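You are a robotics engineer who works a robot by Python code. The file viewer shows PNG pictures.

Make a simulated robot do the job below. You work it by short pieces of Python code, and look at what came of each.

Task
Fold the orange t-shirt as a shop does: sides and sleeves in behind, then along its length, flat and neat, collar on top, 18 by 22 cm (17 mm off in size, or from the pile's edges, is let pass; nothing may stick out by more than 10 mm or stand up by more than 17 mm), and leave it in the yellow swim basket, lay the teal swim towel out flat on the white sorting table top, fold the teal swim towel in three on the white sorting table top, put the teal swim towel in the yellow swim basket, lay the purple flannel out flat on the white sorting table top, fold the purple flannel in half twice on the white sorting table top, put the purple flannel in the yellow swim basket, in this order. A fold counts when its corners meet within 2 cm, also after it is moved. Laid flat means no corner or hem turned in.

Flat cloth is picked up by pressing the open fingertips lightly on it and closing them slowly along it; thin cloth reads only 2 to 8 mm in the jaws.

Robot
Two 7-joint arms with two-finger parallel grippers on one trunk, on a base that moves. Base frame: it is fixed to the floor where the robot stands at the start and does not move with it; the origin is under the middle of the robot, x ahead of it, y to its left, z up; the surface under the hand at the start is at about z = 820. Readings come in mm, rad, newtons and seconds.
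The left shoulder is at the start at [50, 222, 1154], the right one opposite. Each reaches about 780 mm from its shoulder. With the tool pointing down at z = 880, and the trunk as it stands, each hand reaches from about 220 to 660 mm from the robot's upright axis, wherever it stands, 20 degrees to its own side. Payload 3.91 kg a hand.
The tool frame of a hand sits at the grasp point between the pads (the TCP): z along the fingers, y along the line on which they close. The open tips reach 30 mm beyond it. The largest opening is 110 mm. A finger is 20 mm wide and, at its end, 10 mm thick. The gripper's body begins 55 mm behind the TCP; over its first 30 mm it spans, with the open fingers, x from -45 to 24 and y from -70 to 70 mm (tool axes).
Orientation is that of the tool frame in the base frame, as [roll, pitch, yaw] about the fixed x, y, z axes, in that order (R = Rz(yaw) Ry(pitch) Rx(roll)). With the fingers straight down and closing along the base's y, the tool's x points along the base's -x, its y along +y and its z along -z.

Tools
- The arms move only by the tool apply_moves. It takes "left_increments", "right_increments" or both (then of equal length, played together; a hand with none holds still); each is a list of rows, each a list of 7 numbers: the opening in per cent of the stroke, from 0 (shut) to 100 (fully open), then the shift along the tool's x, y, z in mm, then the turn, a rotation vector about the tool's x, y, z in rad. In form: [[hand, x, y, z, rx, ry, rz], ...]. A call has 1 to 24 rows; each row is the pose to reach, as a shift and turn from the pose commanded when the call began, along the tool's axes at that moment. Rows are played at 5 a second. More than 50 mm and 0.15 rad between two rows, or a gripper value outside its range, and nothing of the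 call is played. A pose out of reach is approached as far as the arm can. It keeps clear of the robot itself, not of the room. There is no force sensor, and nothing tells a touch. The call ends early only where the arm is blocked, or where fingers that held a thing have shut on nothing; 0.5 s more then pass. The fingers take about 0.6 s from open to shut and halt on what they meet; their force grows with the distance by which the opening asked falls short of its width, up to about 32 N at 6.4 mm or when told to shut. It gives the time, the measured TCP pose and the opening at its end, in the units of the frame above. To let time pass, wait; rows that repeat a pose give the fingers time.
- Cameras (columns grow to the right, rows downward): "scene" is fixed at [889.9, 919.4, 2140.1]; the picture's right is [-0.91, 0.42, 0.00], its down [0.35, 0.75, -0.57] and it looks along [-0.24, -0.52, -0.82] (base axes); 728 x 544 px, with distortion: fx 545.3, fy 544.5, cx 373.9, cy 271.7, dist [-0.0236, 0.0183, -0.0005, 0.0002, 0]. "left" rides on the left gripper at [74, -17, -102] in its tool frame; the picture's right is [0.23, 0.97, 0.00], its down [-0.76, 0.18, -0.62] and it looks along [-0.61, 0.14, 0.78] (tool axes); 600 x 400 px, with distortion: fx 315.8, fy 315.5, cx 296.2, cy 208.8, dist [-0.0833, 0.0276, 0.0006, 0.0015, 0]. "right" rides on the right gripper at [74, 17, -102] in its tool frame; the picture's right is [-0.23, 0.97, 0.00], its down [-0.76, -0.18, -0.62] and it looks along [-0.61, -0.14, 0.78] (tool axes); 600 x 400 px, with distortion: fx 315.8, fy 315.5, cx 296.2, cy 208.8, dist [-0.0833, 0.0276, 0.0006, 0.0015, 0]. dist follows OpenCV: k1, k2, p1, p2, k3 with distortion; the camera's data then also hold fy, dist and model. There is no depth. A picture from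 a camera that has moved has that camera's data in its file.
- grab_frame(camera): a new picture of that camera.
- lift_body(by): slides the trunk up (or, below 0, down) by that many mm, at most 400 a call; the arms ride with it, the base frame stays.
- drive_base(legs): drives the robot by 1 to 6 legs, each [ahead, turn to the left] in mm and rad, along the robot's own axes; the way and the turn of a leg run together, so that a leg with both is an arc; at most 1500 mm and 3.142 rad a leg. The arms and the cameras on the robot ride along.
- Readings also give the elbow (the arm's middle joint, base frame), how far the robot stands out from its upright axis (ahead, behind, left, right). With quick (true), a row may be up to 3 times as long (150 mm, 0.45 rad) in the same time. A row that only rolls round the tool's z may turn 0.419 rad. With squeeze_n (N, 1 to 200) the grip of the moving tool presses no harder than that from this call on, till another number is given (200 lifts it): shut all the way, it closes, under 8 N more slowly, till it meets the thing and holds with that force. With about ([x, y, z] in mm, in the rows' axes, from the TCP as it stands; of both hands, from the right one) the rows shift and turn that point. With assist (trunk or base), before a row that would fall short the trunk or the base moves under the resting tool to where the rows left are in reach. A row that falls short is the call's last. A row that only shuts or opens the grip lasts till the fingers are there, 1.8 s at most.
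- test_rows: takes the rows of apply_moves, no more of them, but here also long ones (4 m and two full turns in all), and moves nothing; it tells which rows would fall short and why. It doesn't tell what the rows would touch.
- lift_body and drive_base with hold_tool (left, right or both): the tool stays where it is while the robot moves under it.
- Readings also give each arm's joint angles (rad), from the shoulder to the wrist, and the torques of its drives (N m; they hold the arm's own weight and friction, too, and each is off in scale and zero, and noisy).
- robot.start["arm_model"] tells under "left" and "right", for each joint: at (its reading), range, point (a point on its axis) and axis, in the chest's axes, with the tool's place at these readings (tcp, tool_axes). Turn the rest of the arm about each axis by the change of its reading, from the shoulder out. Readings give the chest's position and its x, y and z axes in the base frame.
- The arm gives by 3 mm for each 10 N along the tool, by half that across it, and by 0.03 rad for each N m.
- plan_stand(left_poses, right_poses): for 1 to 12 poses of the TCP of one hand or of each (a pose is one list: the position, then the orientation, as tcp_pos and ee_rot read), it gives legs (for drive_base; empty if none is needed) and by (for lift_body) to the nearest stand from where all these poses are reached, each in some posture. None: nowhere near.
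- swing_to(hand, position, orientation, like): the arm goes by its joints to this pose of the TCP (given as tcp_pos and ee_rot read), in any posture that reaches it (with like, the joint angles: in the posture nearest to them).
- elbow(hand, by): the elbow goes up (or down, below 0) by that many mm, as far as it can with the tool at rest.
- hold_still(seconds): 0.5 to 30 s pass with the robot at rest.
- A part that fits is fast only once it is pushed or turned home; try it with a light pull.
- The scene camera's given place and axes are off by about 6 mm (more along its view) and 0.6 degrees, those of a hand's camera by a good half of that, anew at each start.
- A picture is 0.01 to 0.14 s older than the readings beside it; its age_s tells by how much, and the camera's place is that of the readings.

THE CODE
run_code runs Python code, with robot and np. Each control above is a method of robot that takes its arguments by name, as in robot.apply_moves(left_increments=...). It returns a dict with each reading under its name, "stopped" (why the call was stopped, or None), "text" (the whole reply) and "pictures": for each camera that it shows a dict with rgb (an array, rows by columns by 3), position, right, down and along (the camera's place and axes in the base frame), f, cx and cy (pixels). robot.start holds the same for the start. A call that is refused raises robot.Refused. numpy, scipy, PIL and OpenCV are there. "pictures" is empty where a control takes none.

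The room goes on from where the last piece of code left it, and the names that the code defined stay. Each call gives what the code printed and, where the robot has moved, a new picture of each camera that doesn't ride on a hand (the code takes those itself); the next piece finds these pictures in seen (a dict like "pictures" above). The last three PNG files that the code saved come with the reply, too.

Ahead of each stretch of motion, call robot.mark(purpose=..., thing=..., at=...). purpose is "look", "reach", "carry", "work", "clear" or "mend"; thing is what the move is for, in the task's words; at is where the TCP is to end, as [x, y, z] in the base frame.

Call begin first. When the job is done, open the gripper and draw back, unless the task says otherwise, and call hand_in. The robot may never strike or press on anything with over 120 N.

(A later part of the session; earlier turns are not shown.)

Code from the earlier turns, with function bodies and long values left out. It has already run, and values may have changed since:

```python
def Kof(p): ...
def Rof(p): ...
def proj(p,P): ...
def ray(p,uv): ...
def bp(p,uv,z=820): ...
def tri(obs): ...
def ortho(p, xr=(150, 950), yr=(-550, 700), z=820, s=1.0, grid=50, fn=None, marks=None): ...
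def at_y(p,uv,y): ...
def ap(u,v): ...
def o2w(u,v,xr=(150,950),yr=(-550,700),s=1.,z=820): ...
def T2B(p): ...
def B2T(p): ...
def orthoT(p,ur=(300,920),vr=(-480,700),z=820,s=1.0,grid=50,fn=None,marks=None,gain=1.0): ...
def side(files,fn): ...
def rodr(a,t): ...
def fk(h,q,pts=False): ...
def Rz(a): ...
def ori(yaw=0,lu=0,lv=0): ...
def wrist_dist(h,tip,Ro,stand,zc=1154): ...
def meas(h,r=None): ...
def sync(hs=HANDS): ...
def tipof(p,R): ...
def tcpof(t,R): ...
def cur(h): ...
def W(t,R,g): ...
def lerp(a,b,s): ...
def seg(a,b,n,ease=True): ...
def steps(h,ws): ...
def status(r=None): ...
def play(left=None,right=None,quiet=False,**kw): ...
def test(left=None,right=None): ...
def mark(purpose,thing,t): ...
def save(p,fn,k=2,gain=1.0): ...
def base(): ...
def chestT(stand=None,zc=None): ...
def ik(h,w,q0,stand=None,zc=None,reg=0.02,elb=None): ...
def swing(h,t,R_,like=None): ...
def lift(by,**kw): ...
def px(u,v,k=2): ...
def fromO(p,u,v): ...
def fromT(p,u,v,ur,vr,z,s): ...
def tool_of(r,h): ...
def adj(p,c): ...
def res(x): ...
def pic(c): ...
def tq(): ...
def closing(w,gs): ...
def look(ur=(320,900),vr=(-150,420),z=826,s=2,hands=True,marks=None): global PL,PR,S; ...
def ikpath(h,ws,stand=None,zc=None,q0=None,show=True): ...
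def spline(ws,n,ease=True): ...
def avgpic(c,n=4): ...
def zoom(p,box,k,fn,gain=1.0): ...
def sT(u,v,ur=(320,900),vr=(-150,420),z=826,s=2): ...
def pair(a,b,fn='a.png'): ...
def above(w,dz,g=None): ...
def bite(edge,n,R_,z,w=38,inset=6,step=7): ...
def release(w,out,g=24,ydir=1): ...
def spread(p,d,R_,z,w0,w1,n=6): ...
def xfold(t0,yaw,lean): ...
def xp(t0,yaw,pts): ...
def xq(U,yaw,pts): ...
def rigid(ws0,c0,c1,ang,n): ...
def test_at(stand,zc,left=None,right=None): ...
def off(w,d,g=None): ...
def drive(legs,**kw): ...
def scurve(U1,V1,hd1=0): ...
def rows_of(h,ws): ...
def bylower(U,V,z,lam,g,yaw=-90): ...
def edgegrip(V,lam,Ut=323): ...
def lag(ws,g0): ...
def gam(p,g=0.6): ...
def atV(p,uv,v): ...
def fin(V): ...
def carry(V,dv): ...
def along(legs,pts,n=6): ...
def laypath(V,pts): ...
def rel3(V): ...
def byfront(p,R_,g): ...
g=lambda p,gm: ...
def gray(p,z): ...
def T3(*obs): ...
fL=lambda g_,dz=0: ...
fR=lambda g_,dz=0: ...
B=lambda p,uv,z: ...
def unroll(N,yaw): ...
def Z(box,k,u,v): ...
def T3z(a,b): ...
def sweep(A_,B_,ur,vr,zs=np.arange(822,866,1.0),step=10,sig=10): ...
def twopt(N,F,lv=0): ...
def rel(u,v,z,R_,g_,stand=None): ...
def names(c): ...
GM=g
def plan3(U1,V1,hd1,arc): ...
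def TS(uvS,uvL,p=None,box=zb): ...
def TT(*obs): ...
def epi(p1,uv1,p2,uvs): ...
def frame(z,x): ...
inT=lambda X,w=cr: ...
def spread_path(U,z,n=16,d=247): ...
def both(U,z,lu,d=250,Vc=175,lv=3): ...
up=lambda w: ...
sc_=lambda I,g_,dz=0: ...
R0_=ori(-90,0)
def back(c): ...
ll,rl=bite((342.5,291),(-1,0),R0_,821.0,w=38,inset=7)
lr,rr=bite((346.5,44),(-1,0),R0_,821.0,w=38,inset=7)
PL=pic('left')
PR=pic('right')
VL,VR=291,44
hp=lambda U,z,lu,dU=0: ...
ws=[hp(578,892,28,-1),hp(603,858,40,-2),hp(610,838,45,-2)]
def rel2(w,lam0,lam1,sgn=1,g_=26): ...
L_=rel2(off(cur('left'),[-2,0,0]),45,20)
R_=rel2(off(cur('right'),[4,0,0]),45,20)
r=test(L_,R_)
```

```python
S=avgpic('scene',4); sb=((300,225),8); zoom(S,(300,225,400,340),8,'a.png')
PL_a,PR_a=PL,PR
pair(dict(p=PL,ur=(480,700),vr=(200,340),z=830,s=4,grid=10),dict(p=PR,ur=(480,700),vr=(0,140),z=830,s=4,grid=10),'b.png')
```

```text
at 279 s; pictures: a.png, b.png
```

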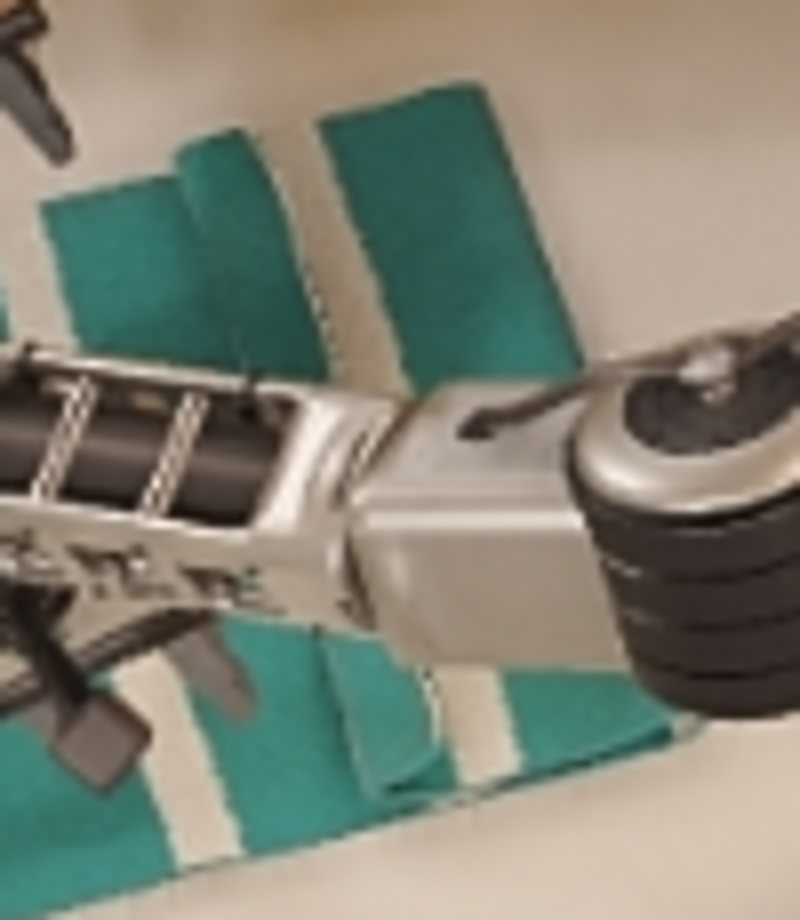

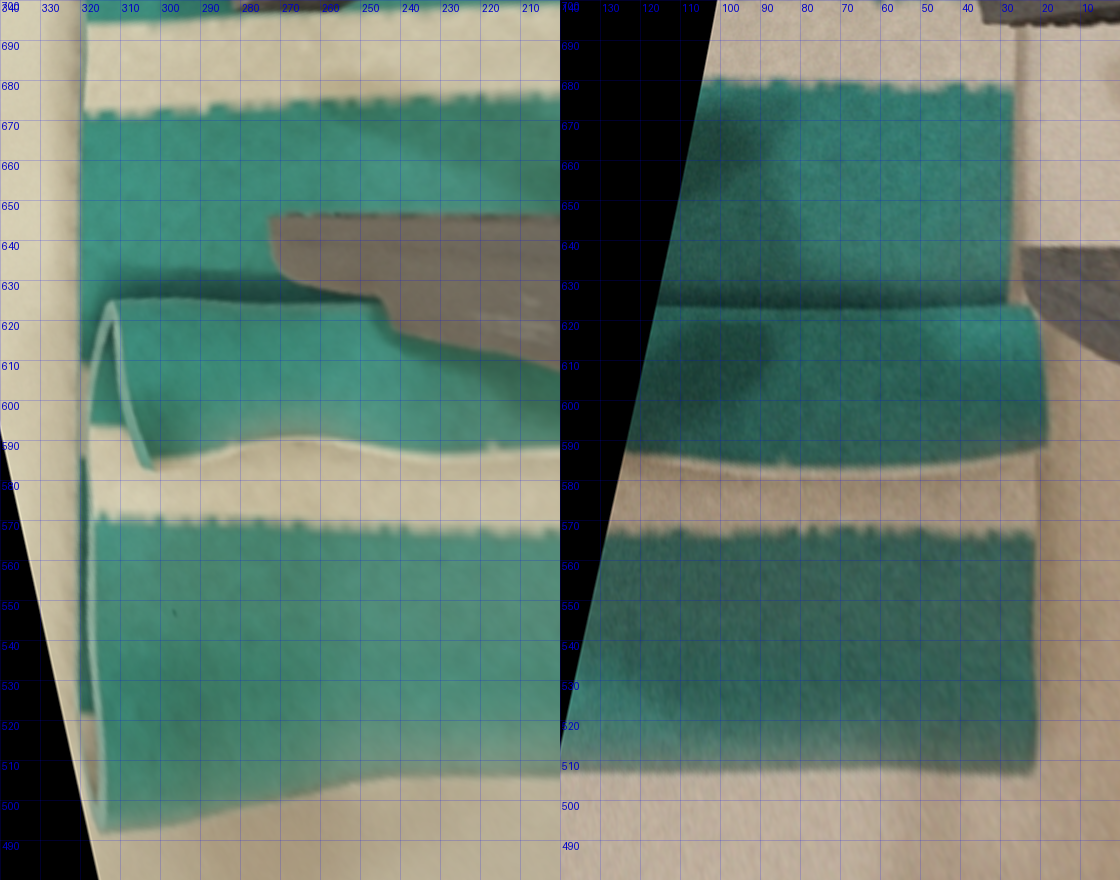

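```python
Rsp=ori(-90,-1.5)
ll,rl=spread((558,282),(1,0),Rsp,825.0,13,102,8); lr,rr=spread((554,54),(1,0),Rsp,825.0,13,102,8)
L_=spline([cur('left'),W([620,286,885],ori(-90,8),20),above(ll,40),above(ll,8)],7)+[ll]+rl
R_=spline([cur('right'),W([620,49,885],ori(-90,8),20),above(lr,40),above(lr,8)],7)+[lr]+rr
L_+=[above(L_[-1],10),above(L_[-1],36)]; R_+=[above(R_[-1],10),above(R_[-1],36)]
print(steps('left',L_),steps('right',R_)); r=test(L_,R_)
if 'every row' in r['text']:
    mark('work','teal swim towel',rl[-1][0])
    play(L_,R_); look(ur=(400,900),vr=(-20,380),z=826,s=2)
```

```text
(np.float64(30.95609005290713), 0.07676993146080792) (np.float64(32.779836325880325), 0.07652468910569572)
every row is in reach
left tip [609.1 282.4 862.9] err [0.1 0.4 0.6] rot err 0.002 w 102.5 q [ 1.74  0.48 -2.15  1.85  1.55 -1.04 -0.24] elbow [ 522.  520. 1226.]
right tip [604.5  54.1 863.1] err [-0.4  0.1  0.8] rot err 0.005 w 102.1 q [ 1.68  0.56 -2.08  1.88 -1.65  1.1  -0.24] elbow [ 516. -190. 1211.]
t 283.8 chest [ 203.  173. 1193.] stopped None
at 284 s; pictures: scene, b.png, c.png, a.png
```

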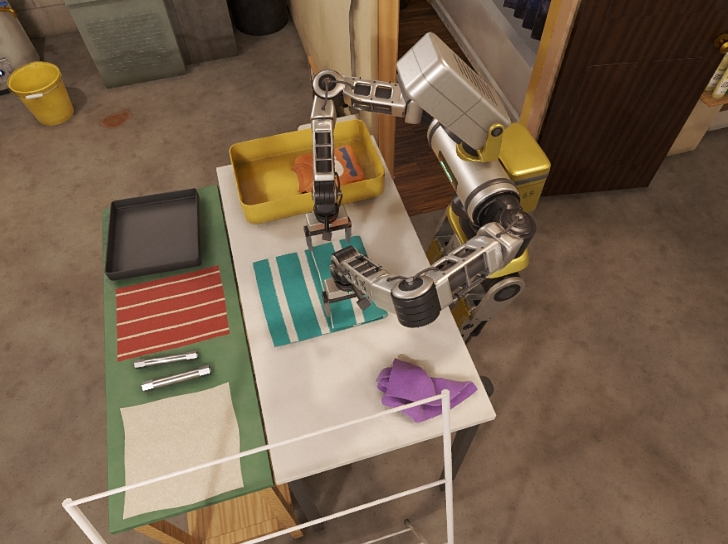

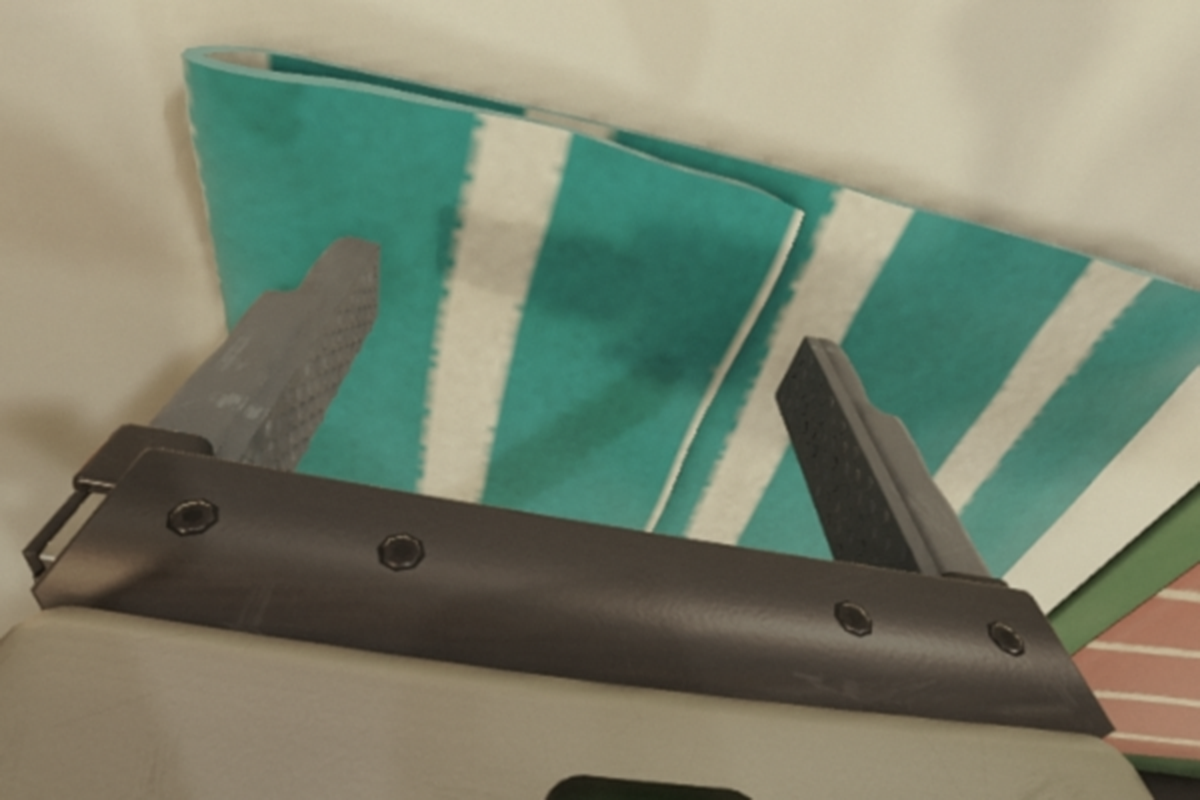

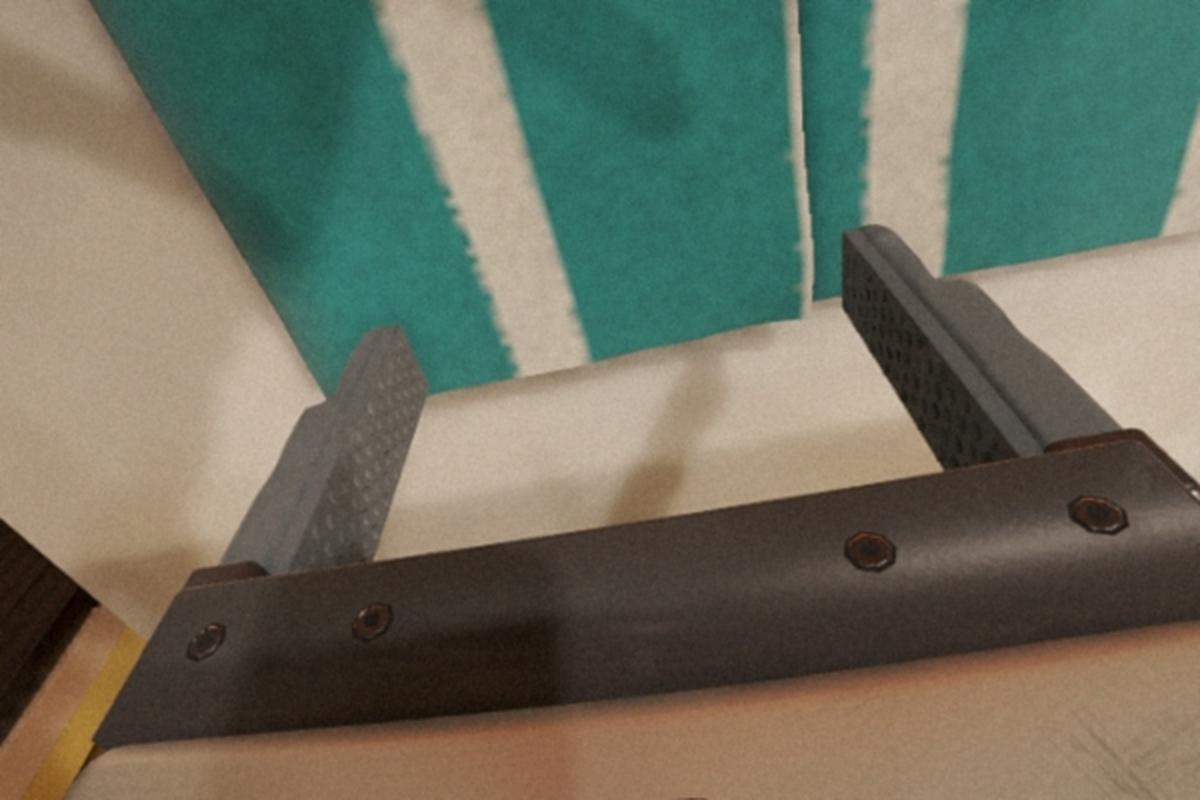

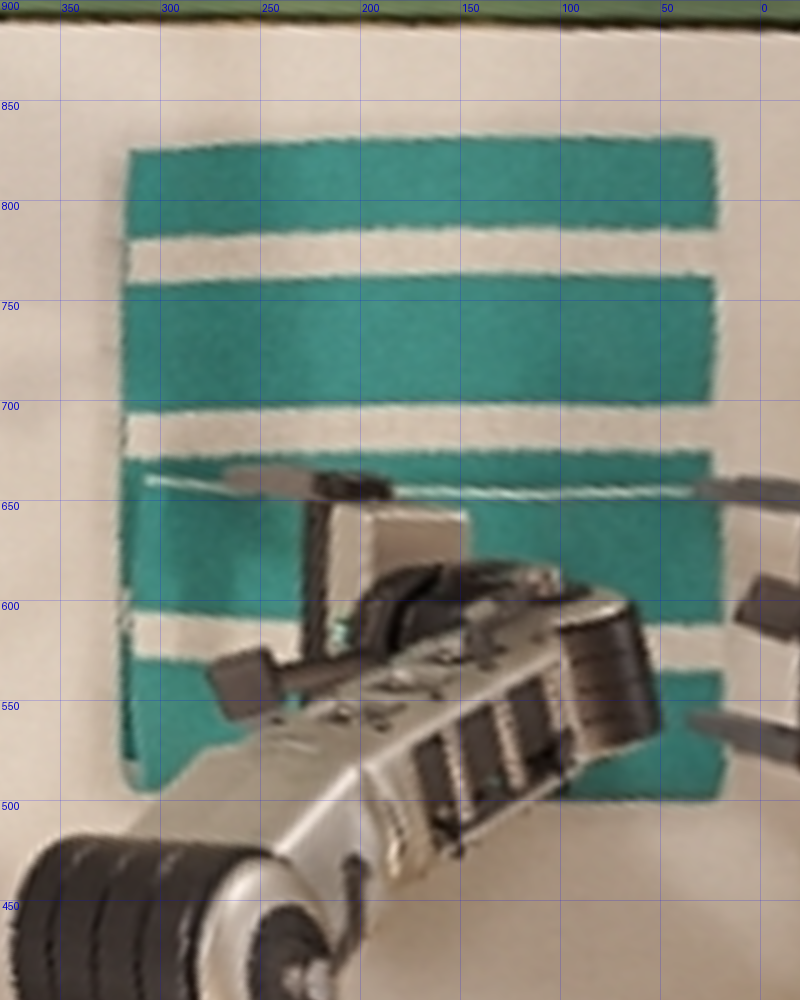

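```python
VL,VR=295,44
ll,rl=bite((827,VL),(1,0),R0_,821.0,w=38,inset=7); lr,rr=bite((832,VR),(1,0),R0_,821.0,w=38,inset=7)
L_=spline([cur('left'),W([720,290,868],R0_,60),above(ll,24),above(ll,6)],7)+[ll]
R_=spline([cur('right'),W([720,48,868],R0_,60),above(lr,24),above(lr,6)],7)+[lr]
ws=[hp(772,850,0,5),hp(740,895,-4,4),hp(667,932,-14,2),hp(590,897,-30,0),hp(560,864,-40,0),hp(552,843,-45,0)]
Lf=spline([rl[-2]]+[w[0] for w in ws],14); Rf=spline([rr[-2]]+[w[1] for w in ws],14)
print(steps('left',L_),steps('right',R_))
r=test(L_+Lf,R_+Rf); test(L_[-1:]+Lf[3::3]+Lf[-1:]+rel2(Lf[-1],45,20,-1),R_[-1:]+Rf[3::3]+Rf[-1:]+rel2(Rf[-1],45,20,-1))
```

```text
(np.float64(46.296792060161714), 0.00829496926722721) (np.float64(48.27328309259043), 0.008345289380549441)
right hand would fall short: row 22 (row 22: joint 3, 5 at its end (1 is at the shoulder); short by 8.0 mm and 0.035 rad; another posture of the arm reaches the last pose; with assist the robot looks for a place from which the rows are in reach)
left hand would fall short: row 14 (row 14: joint 4 at its end (1 is at the shoulder); short by 14.0 mm and 0.035 rad; the last pose is in reach with the trunk moved by -250.0 mm; with assist the robot looks for a place from which the rows are in reach)
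right hand would fall short: row 6, 7, 14 (row 6: joint 3, 5 at its end (1 is at the shoulder); short by 8.0 mm and 0.035 rad; the last pose is in reach with the trunk moved by -250.0 mm; with assist the robot looks for a place from which the rows are in reach)
at 284 s; pictures: scene
```

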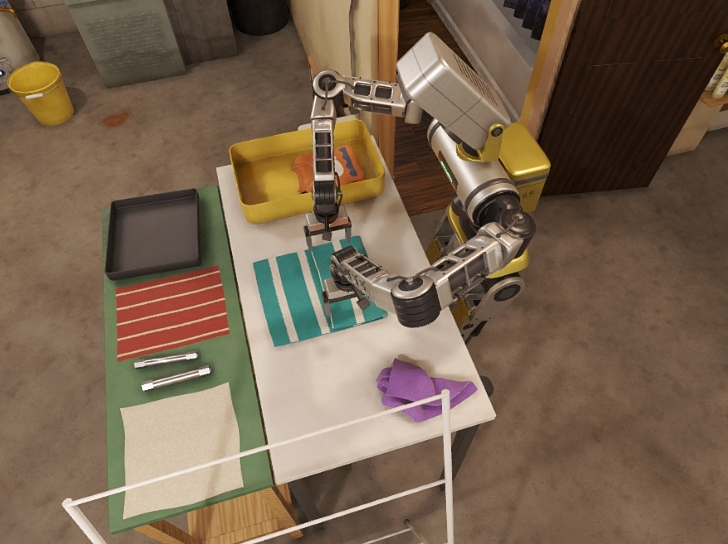

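```python
ws=[hp(772,850,0,5),hp(740,895,-4,4),hp(667,932,-14,2),hp(590,897,-26,0),hp(560,864,-33,0),hp(552,843,-36,0)]
Lf=spline([rl[-2]]+[w[0] for w in ws],12); Rf=spline([rr[-2]]+[w[1] for w in ws],12)
def rel3(w,lam0,sgn=-1,g_=26):
    t=w[0]; out=[]
    seq=[(2,0,lam0,0),(1,4,lam0-1,12),(4,6,lam0-5,g_),(18,6,lam0-11,g_),(30,12,lam0-17,g_),(30,34,lam0-23,g_)]
    for du,dz,lam,gg in seq: out.append(W(t+[sgn*du,0,dz],ori(-90,sgn*lam),gg))
    return out
r=test(L_[-1:]+Lf+rel3(Lf[-1],36),R_[-1:]+Rf+rel3(Rf[-1],36))
if 'every row' in r['text']:
    mark('reach','teal swim towel',ll[0])
    rl2=rl[:-3]+[above(rl[-3],0.5),above(rl[-2],3.5)]; rr2=rr[:-3]+[above(rr[-3],0.5),above(rr[-2],3.5)]
    play(L_+rl2,R_+rr2); PL=pic('left'); PR=pic('right'); zoom(GM(PL,.8),(200,60,400,240),4,'b.png'); zoom(GM(PR,.8),(200,60,400,240),4,'c.png')
```

```text
every row is in reach
left tip [782.7 294.  825.3] err [-0.3 -1.   0.8] rot err 0.006 w 4.1 q [ 1.45  0.14 -2.02  0.74  1.85 -1.17 -1.01] elbow [ 546.  422. 1152.]
right tip [787.8  45.3 825.6] err [-0.2  1.3  1.1] rot err 0.003 w 2.6 q [ 1.42  0.17 -1.94  0.72 -1.37  1.2  -1.03] elbow [ 546.  -78. 1145.]
t 287.2 chest [ 203.  174. 1196.] stopped None
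at 287 s; pictures: scene, b.png, c.png
```

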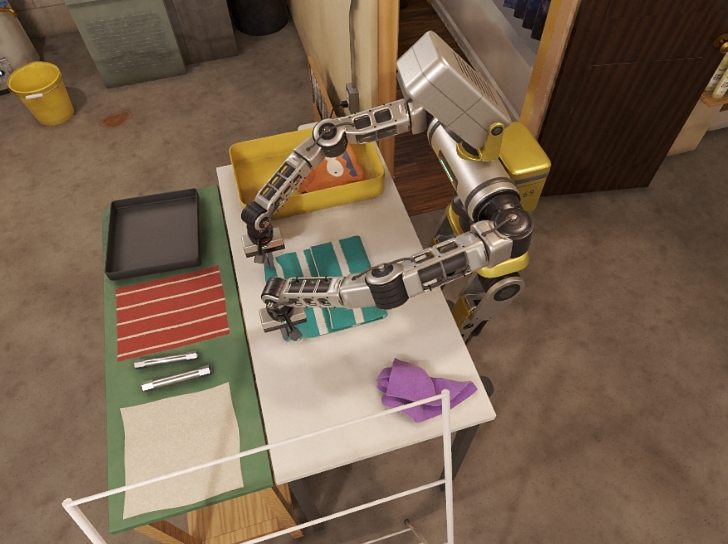

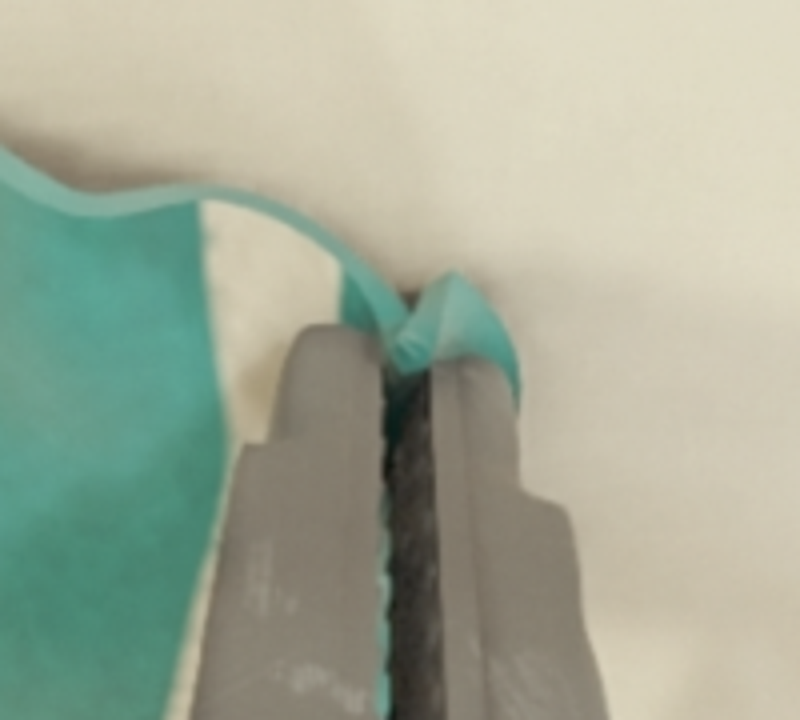

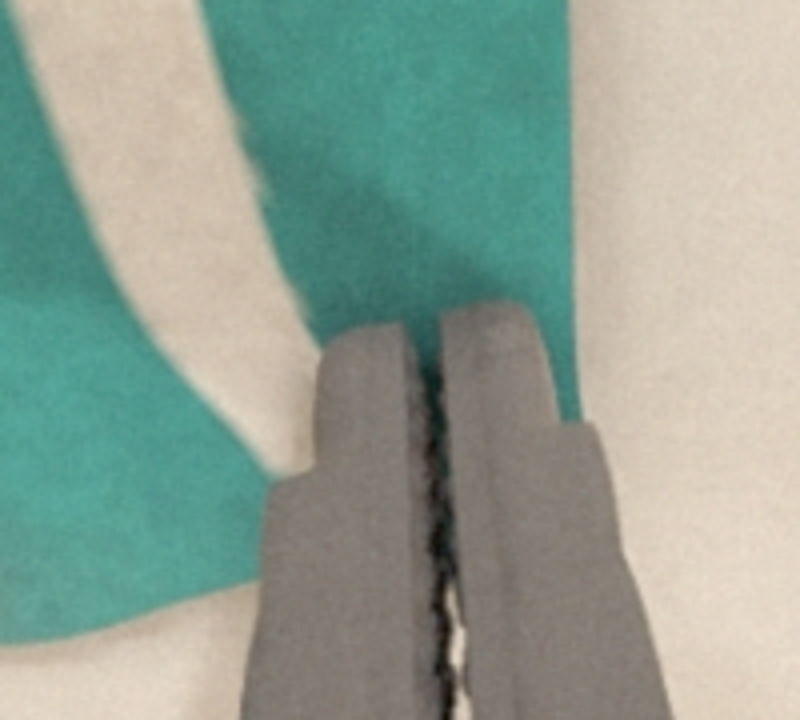

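```python
mark('work','teal swim towel',Lf[-1][0])
play(Lf[:3],Rf[:3]); look(ur=(400,900),vr=(-20,380),z=826,s=2)
```

```text
left tip [744.7 294.4 890.4] err [-0.2 -0.6  0. ] rot err 0.005 w 4.1 q [ 1.67  0.34 -2.06  1.25  1.78 -1.14 -0.72] elbow [ 537.  480. 1216.]
right tip [748.8  45.1 890.7] err [-0.2  1.1  0.1] rot err 0.007 w 2.6 q [ 1.62  0.39 -1.96  1.25 -1.45  1.19 -0.73] elbow [ 536. -144. 1202.]
t 288.5 chest [ 203.  173. 1196.] stopped None
at 289 s; pictures: scene, b.png, c.png, a.png
```

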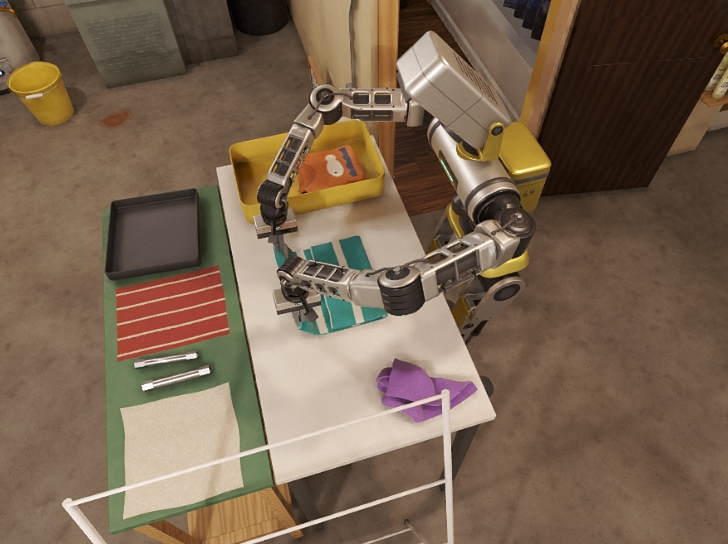

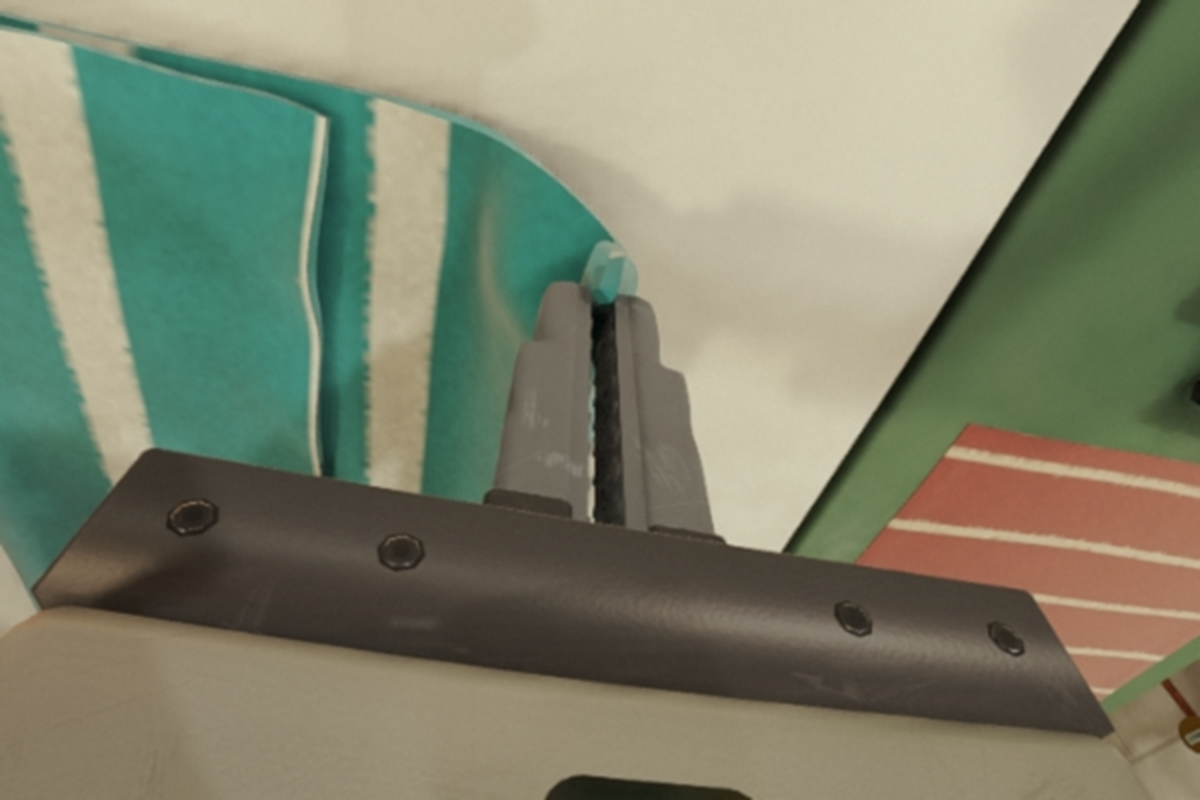

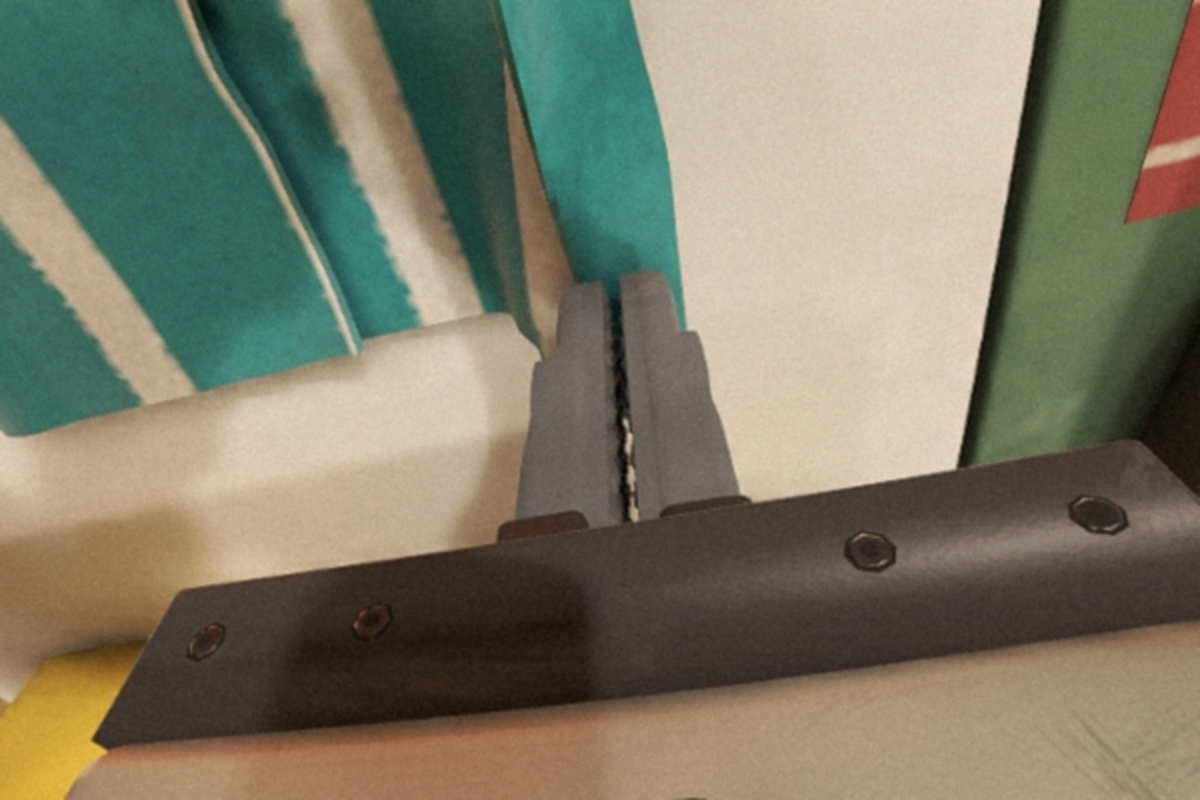

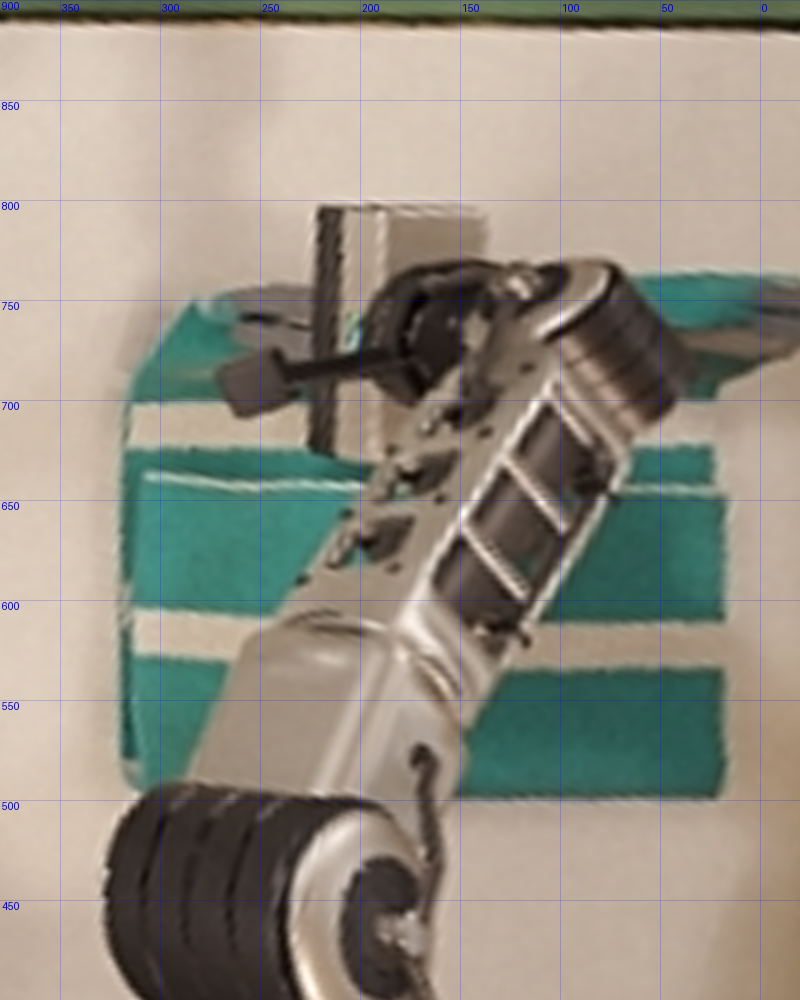

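```python
play(Lf[3:],Rf[3:]); look(ur=(400,760),vr=(-20,380),z=830,s=2)
pair(dict(p=PL,ur=(480,700),vr=(200,340),z=832,s=4,grid=10),dict(p=PR,ur=(480,700),vr=(0,140),z=832,s=4,grid=10),'c.png')
```

```text
left tip [552.1 293.9 843.8] err [ 0.1 -1.1  0.8] rot err 0.007 w 4.1 q [ 1.44  0.55 -2.25  2.35  0.35 -1.45  0.56] elbow [ 509.  539. 1149.]
right tip [552.1  44.9 843.4] err [0.1 0.9 0.4] rot err 0.005 w 2.2 q [ 1.49  0.55 -2.31  2.36 -2.8   1.43  0.6 ] elbow [ 513. -192. 1160.]
t 291.0 chest [ 203.  174. 1195.] stopped None
at 291 s; pictures: scene, b.png, a.png, c.png
```

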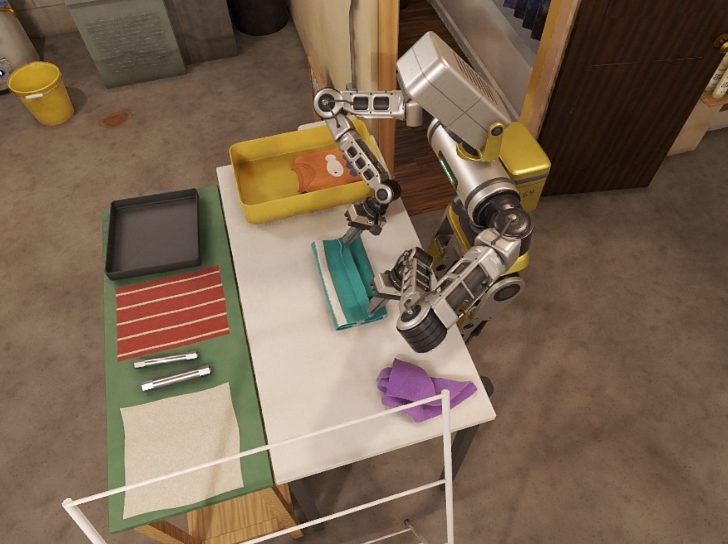

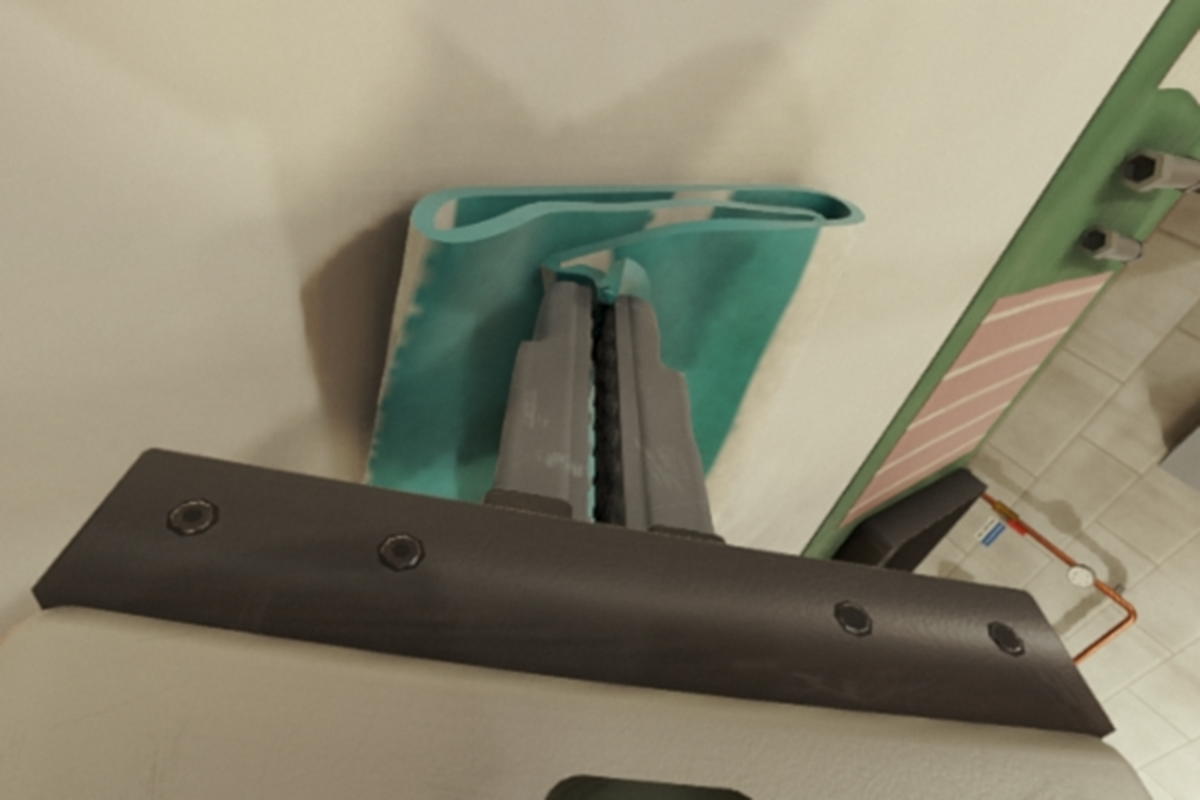

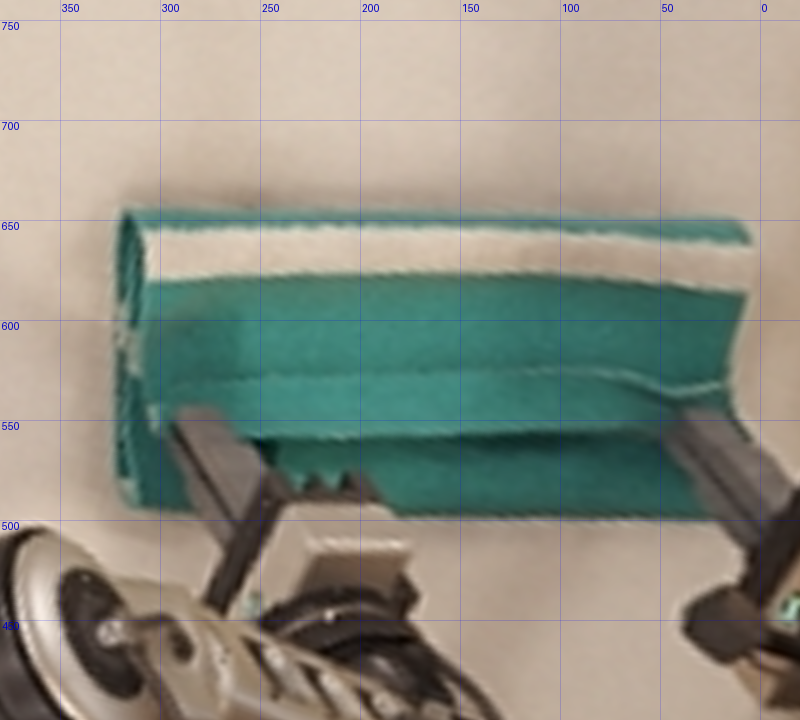

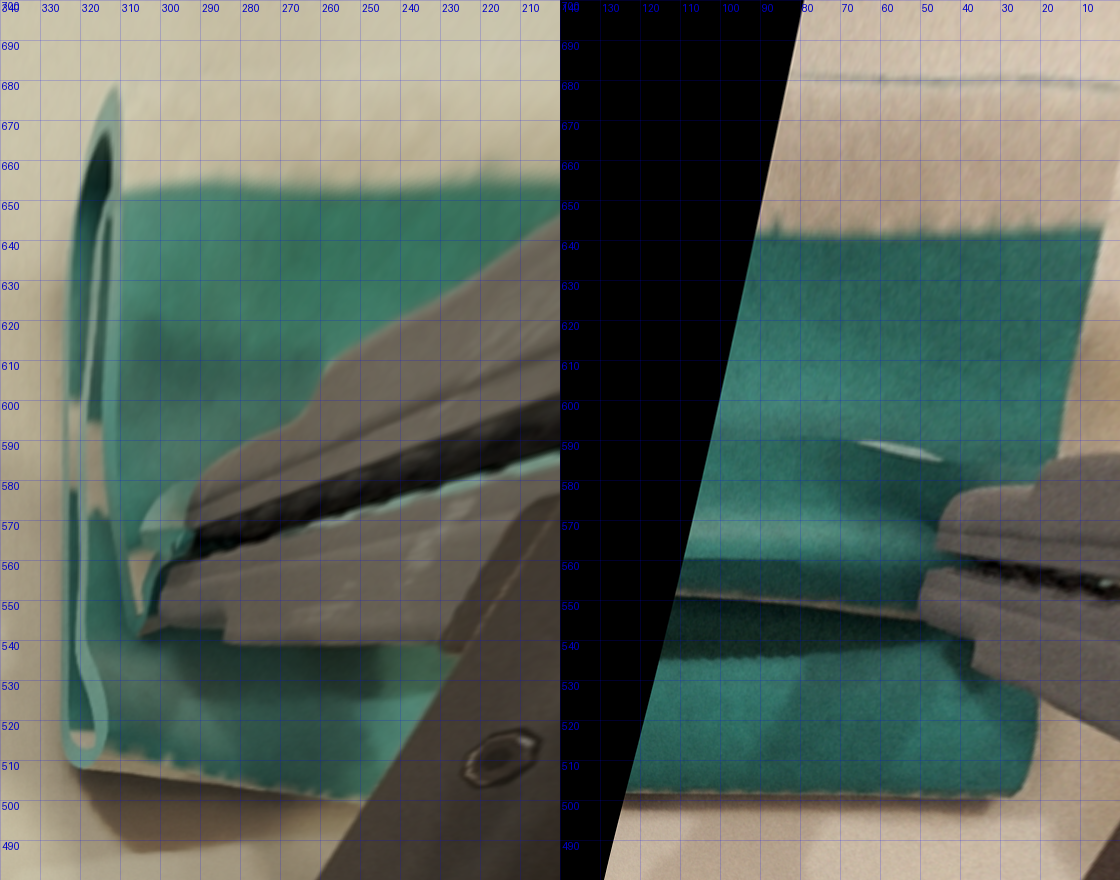

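```python
VL=296
ws=[hp(580,872,-32,0),hp(622,900,-24,1)]; ws2=[hp(592,872,-31,1),hp(571,843,-36,1)]
L_=spline([cur('left')]+[w[0] for w in ws],4)+spline([ws[-1][0]]+[w[0] for w in ws2],4); R_=spline([cur('right')]+[w[1] for w in ws],4)+spline([ws[-1][1]]+[w[1] for w in ws2],4)
print(steps('left',L_),steps('right',R_)); r=test(L_,R_)
if 'every row' in r['text']:
    mark('mend','teal swim towel',L_[-1][0])
    play(L_,R_); look(ur=(400,760),vr=(-20,380),z=830,s=2)
```

```text
(np.float64(29.34679890498561), 0.07008763656358909) (np.float64(29.537508844572738), 0.06977897214165389)
every row is in reach
left tip [571.6 295.1 844.3] err [ 0.6 -0.9  1.3] rot err 0.006 w 4.1 q [ 1.47  0.57 -2.23  2.3   0.38 -1.38  0.52] elbow [ 509.  544. 1156.]
right tip [572.   45.1 843.9] err [-0.   1.1  0.9] rot err 0.011 w 2.2 q [ 1.53  0.56 -2.3   2.31 -2.77  1.35  0.57] elbow [ 512. -195. 1170.]
t 293.2 chest [ 203.  173. 1195.] stopped None
at 293 s; pictures: scene, b.png, c.png, a.png
```

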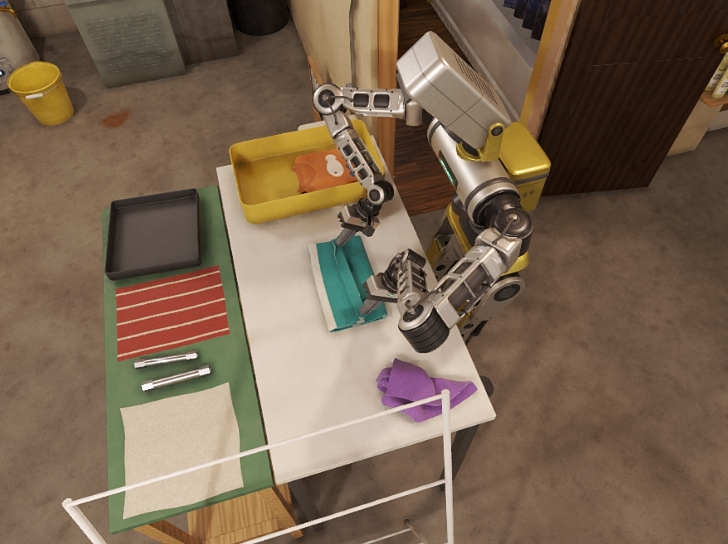

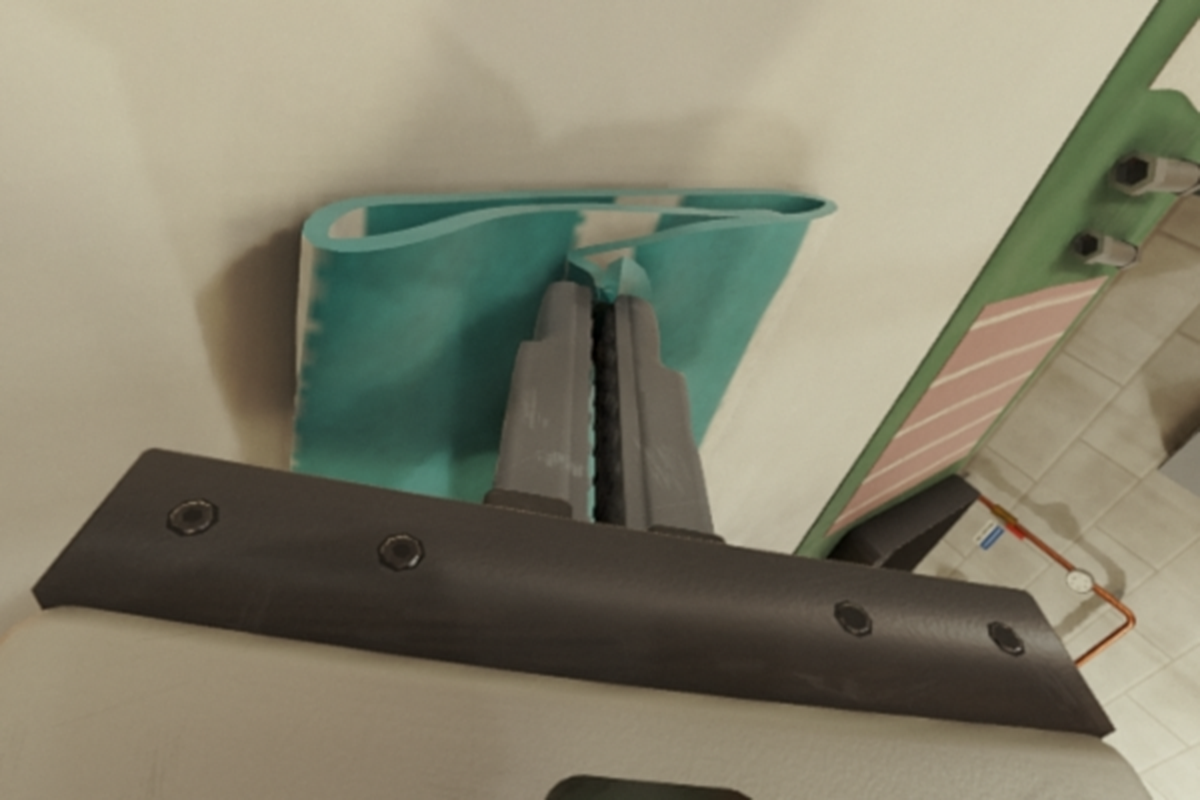

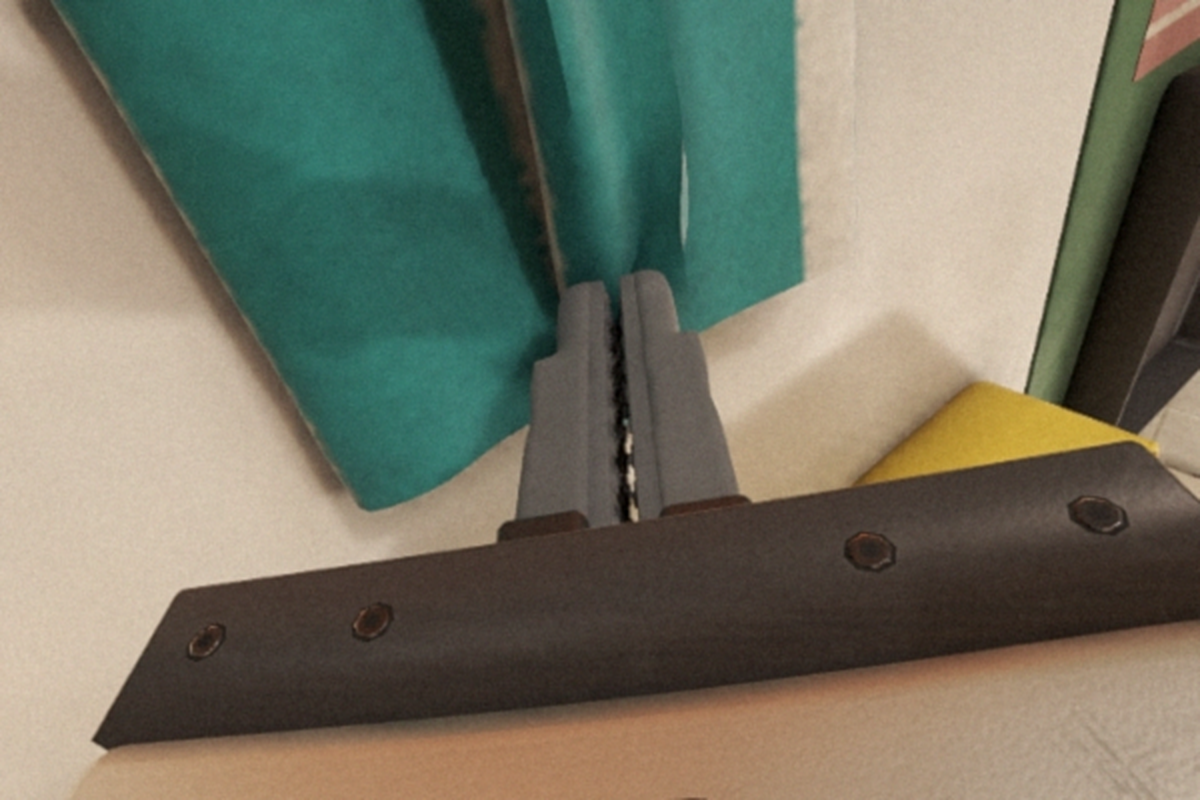

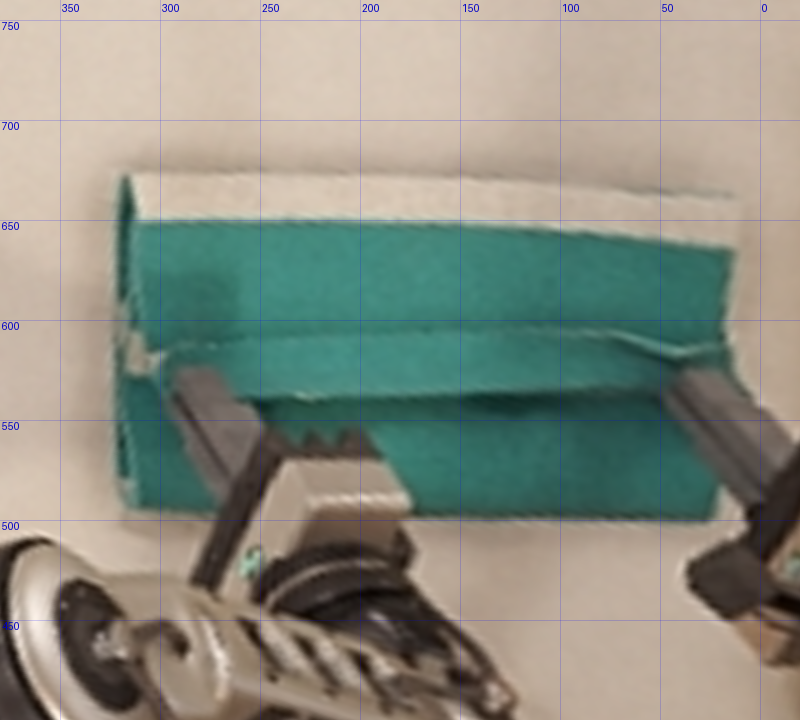

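```python
L_=[off(cur('left'),[-5,0,2]),off(cur('left'),[-11,0,1])]; R_=[off(cur('right'),[-2,1,2]),off(cur('right'),[-4,1,1])]
mark('work','teal swim towel',L_[-1][0])
play(L_,R_,quiet=True); S=avgpic('scene',2); orthoT(S,ur=(470,700),vr=(-20,350),z=836,s=3,grid=20,fn='a.png')
```

```text
at 294 s; pictures: scene, a.png
```

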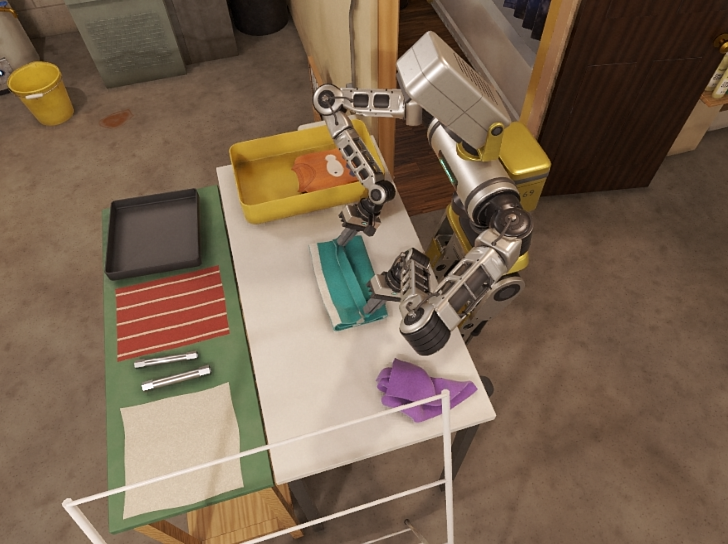

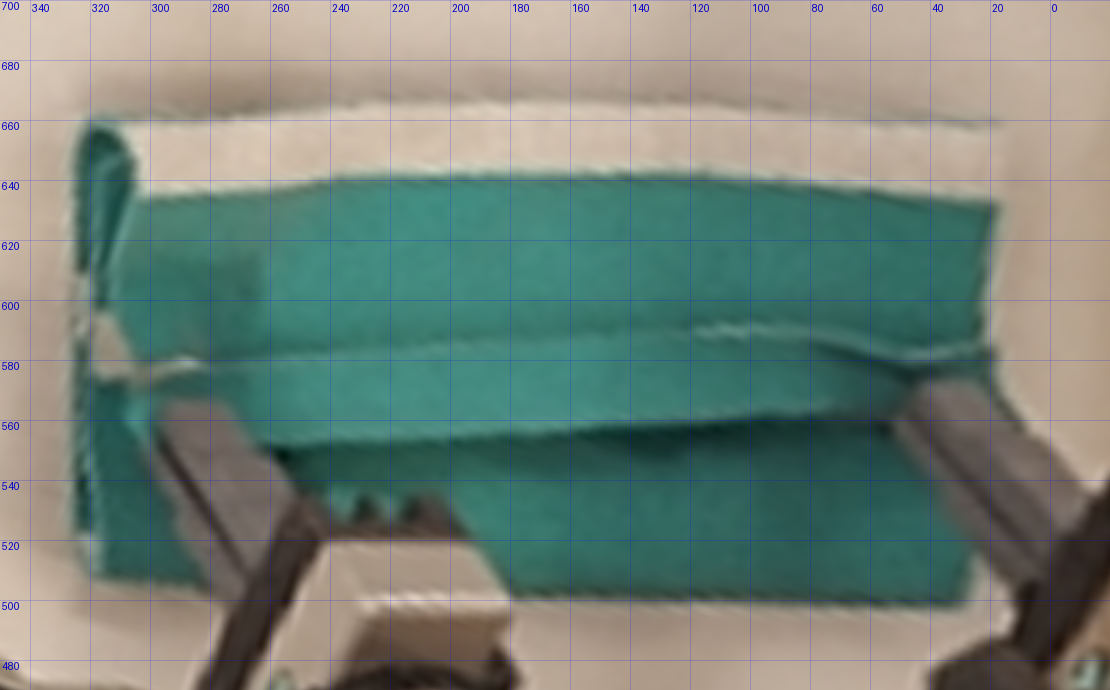

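```python
L_=rel3(cur('left'),36); R_=rel3(cur('right'),36)
L_+=[W([560,285,890],ori(-90,-4),18)]; R_+=[W([566,54,890],ori(-90,-4),18)]
print(steps('left',L_),steps('right',R_)); 
L_[-1]=W(L_[-1][0],ori(-90,-6),18); R_[-1]=W(R_[-1][0],ori(-90,-6),18)
r=test(L_,R_)
if 'every row' in r['text']:
    mark('clear','teal swim towel',L_[-1][0])
    play(L_,R_); look(ur=(440,720),vr=(-20,350),z=836,s=3)
```

```text
(np.float64(38.51247721907782), 0.15707963267948968) (np.float64(36.17440465132798), 0.15707963267948968)
every row is in reach
left tip [561.  284.9 890.6] err [ 1.  -0.1  0.6] rot err 0.006 w 18.1 q [ 1.67  0.61 -2.    2.13  1.33 -1.21 -0.01] elbow [ 505.  553. 1213.]
right tip [566.4  54.2 890.2] err [0.4 0.2 0.2] rot err 0.004 w 18.1 q [ 1.78  0.6  -2.12  2.13 -1.77  1.11 -0.02] elbow [ 505. -202. 1238.]
t 296.2 chest [ 203.  173. 1196.] stopped None
at 296 s; pictures: scene, b.png, c.png, a.png
```

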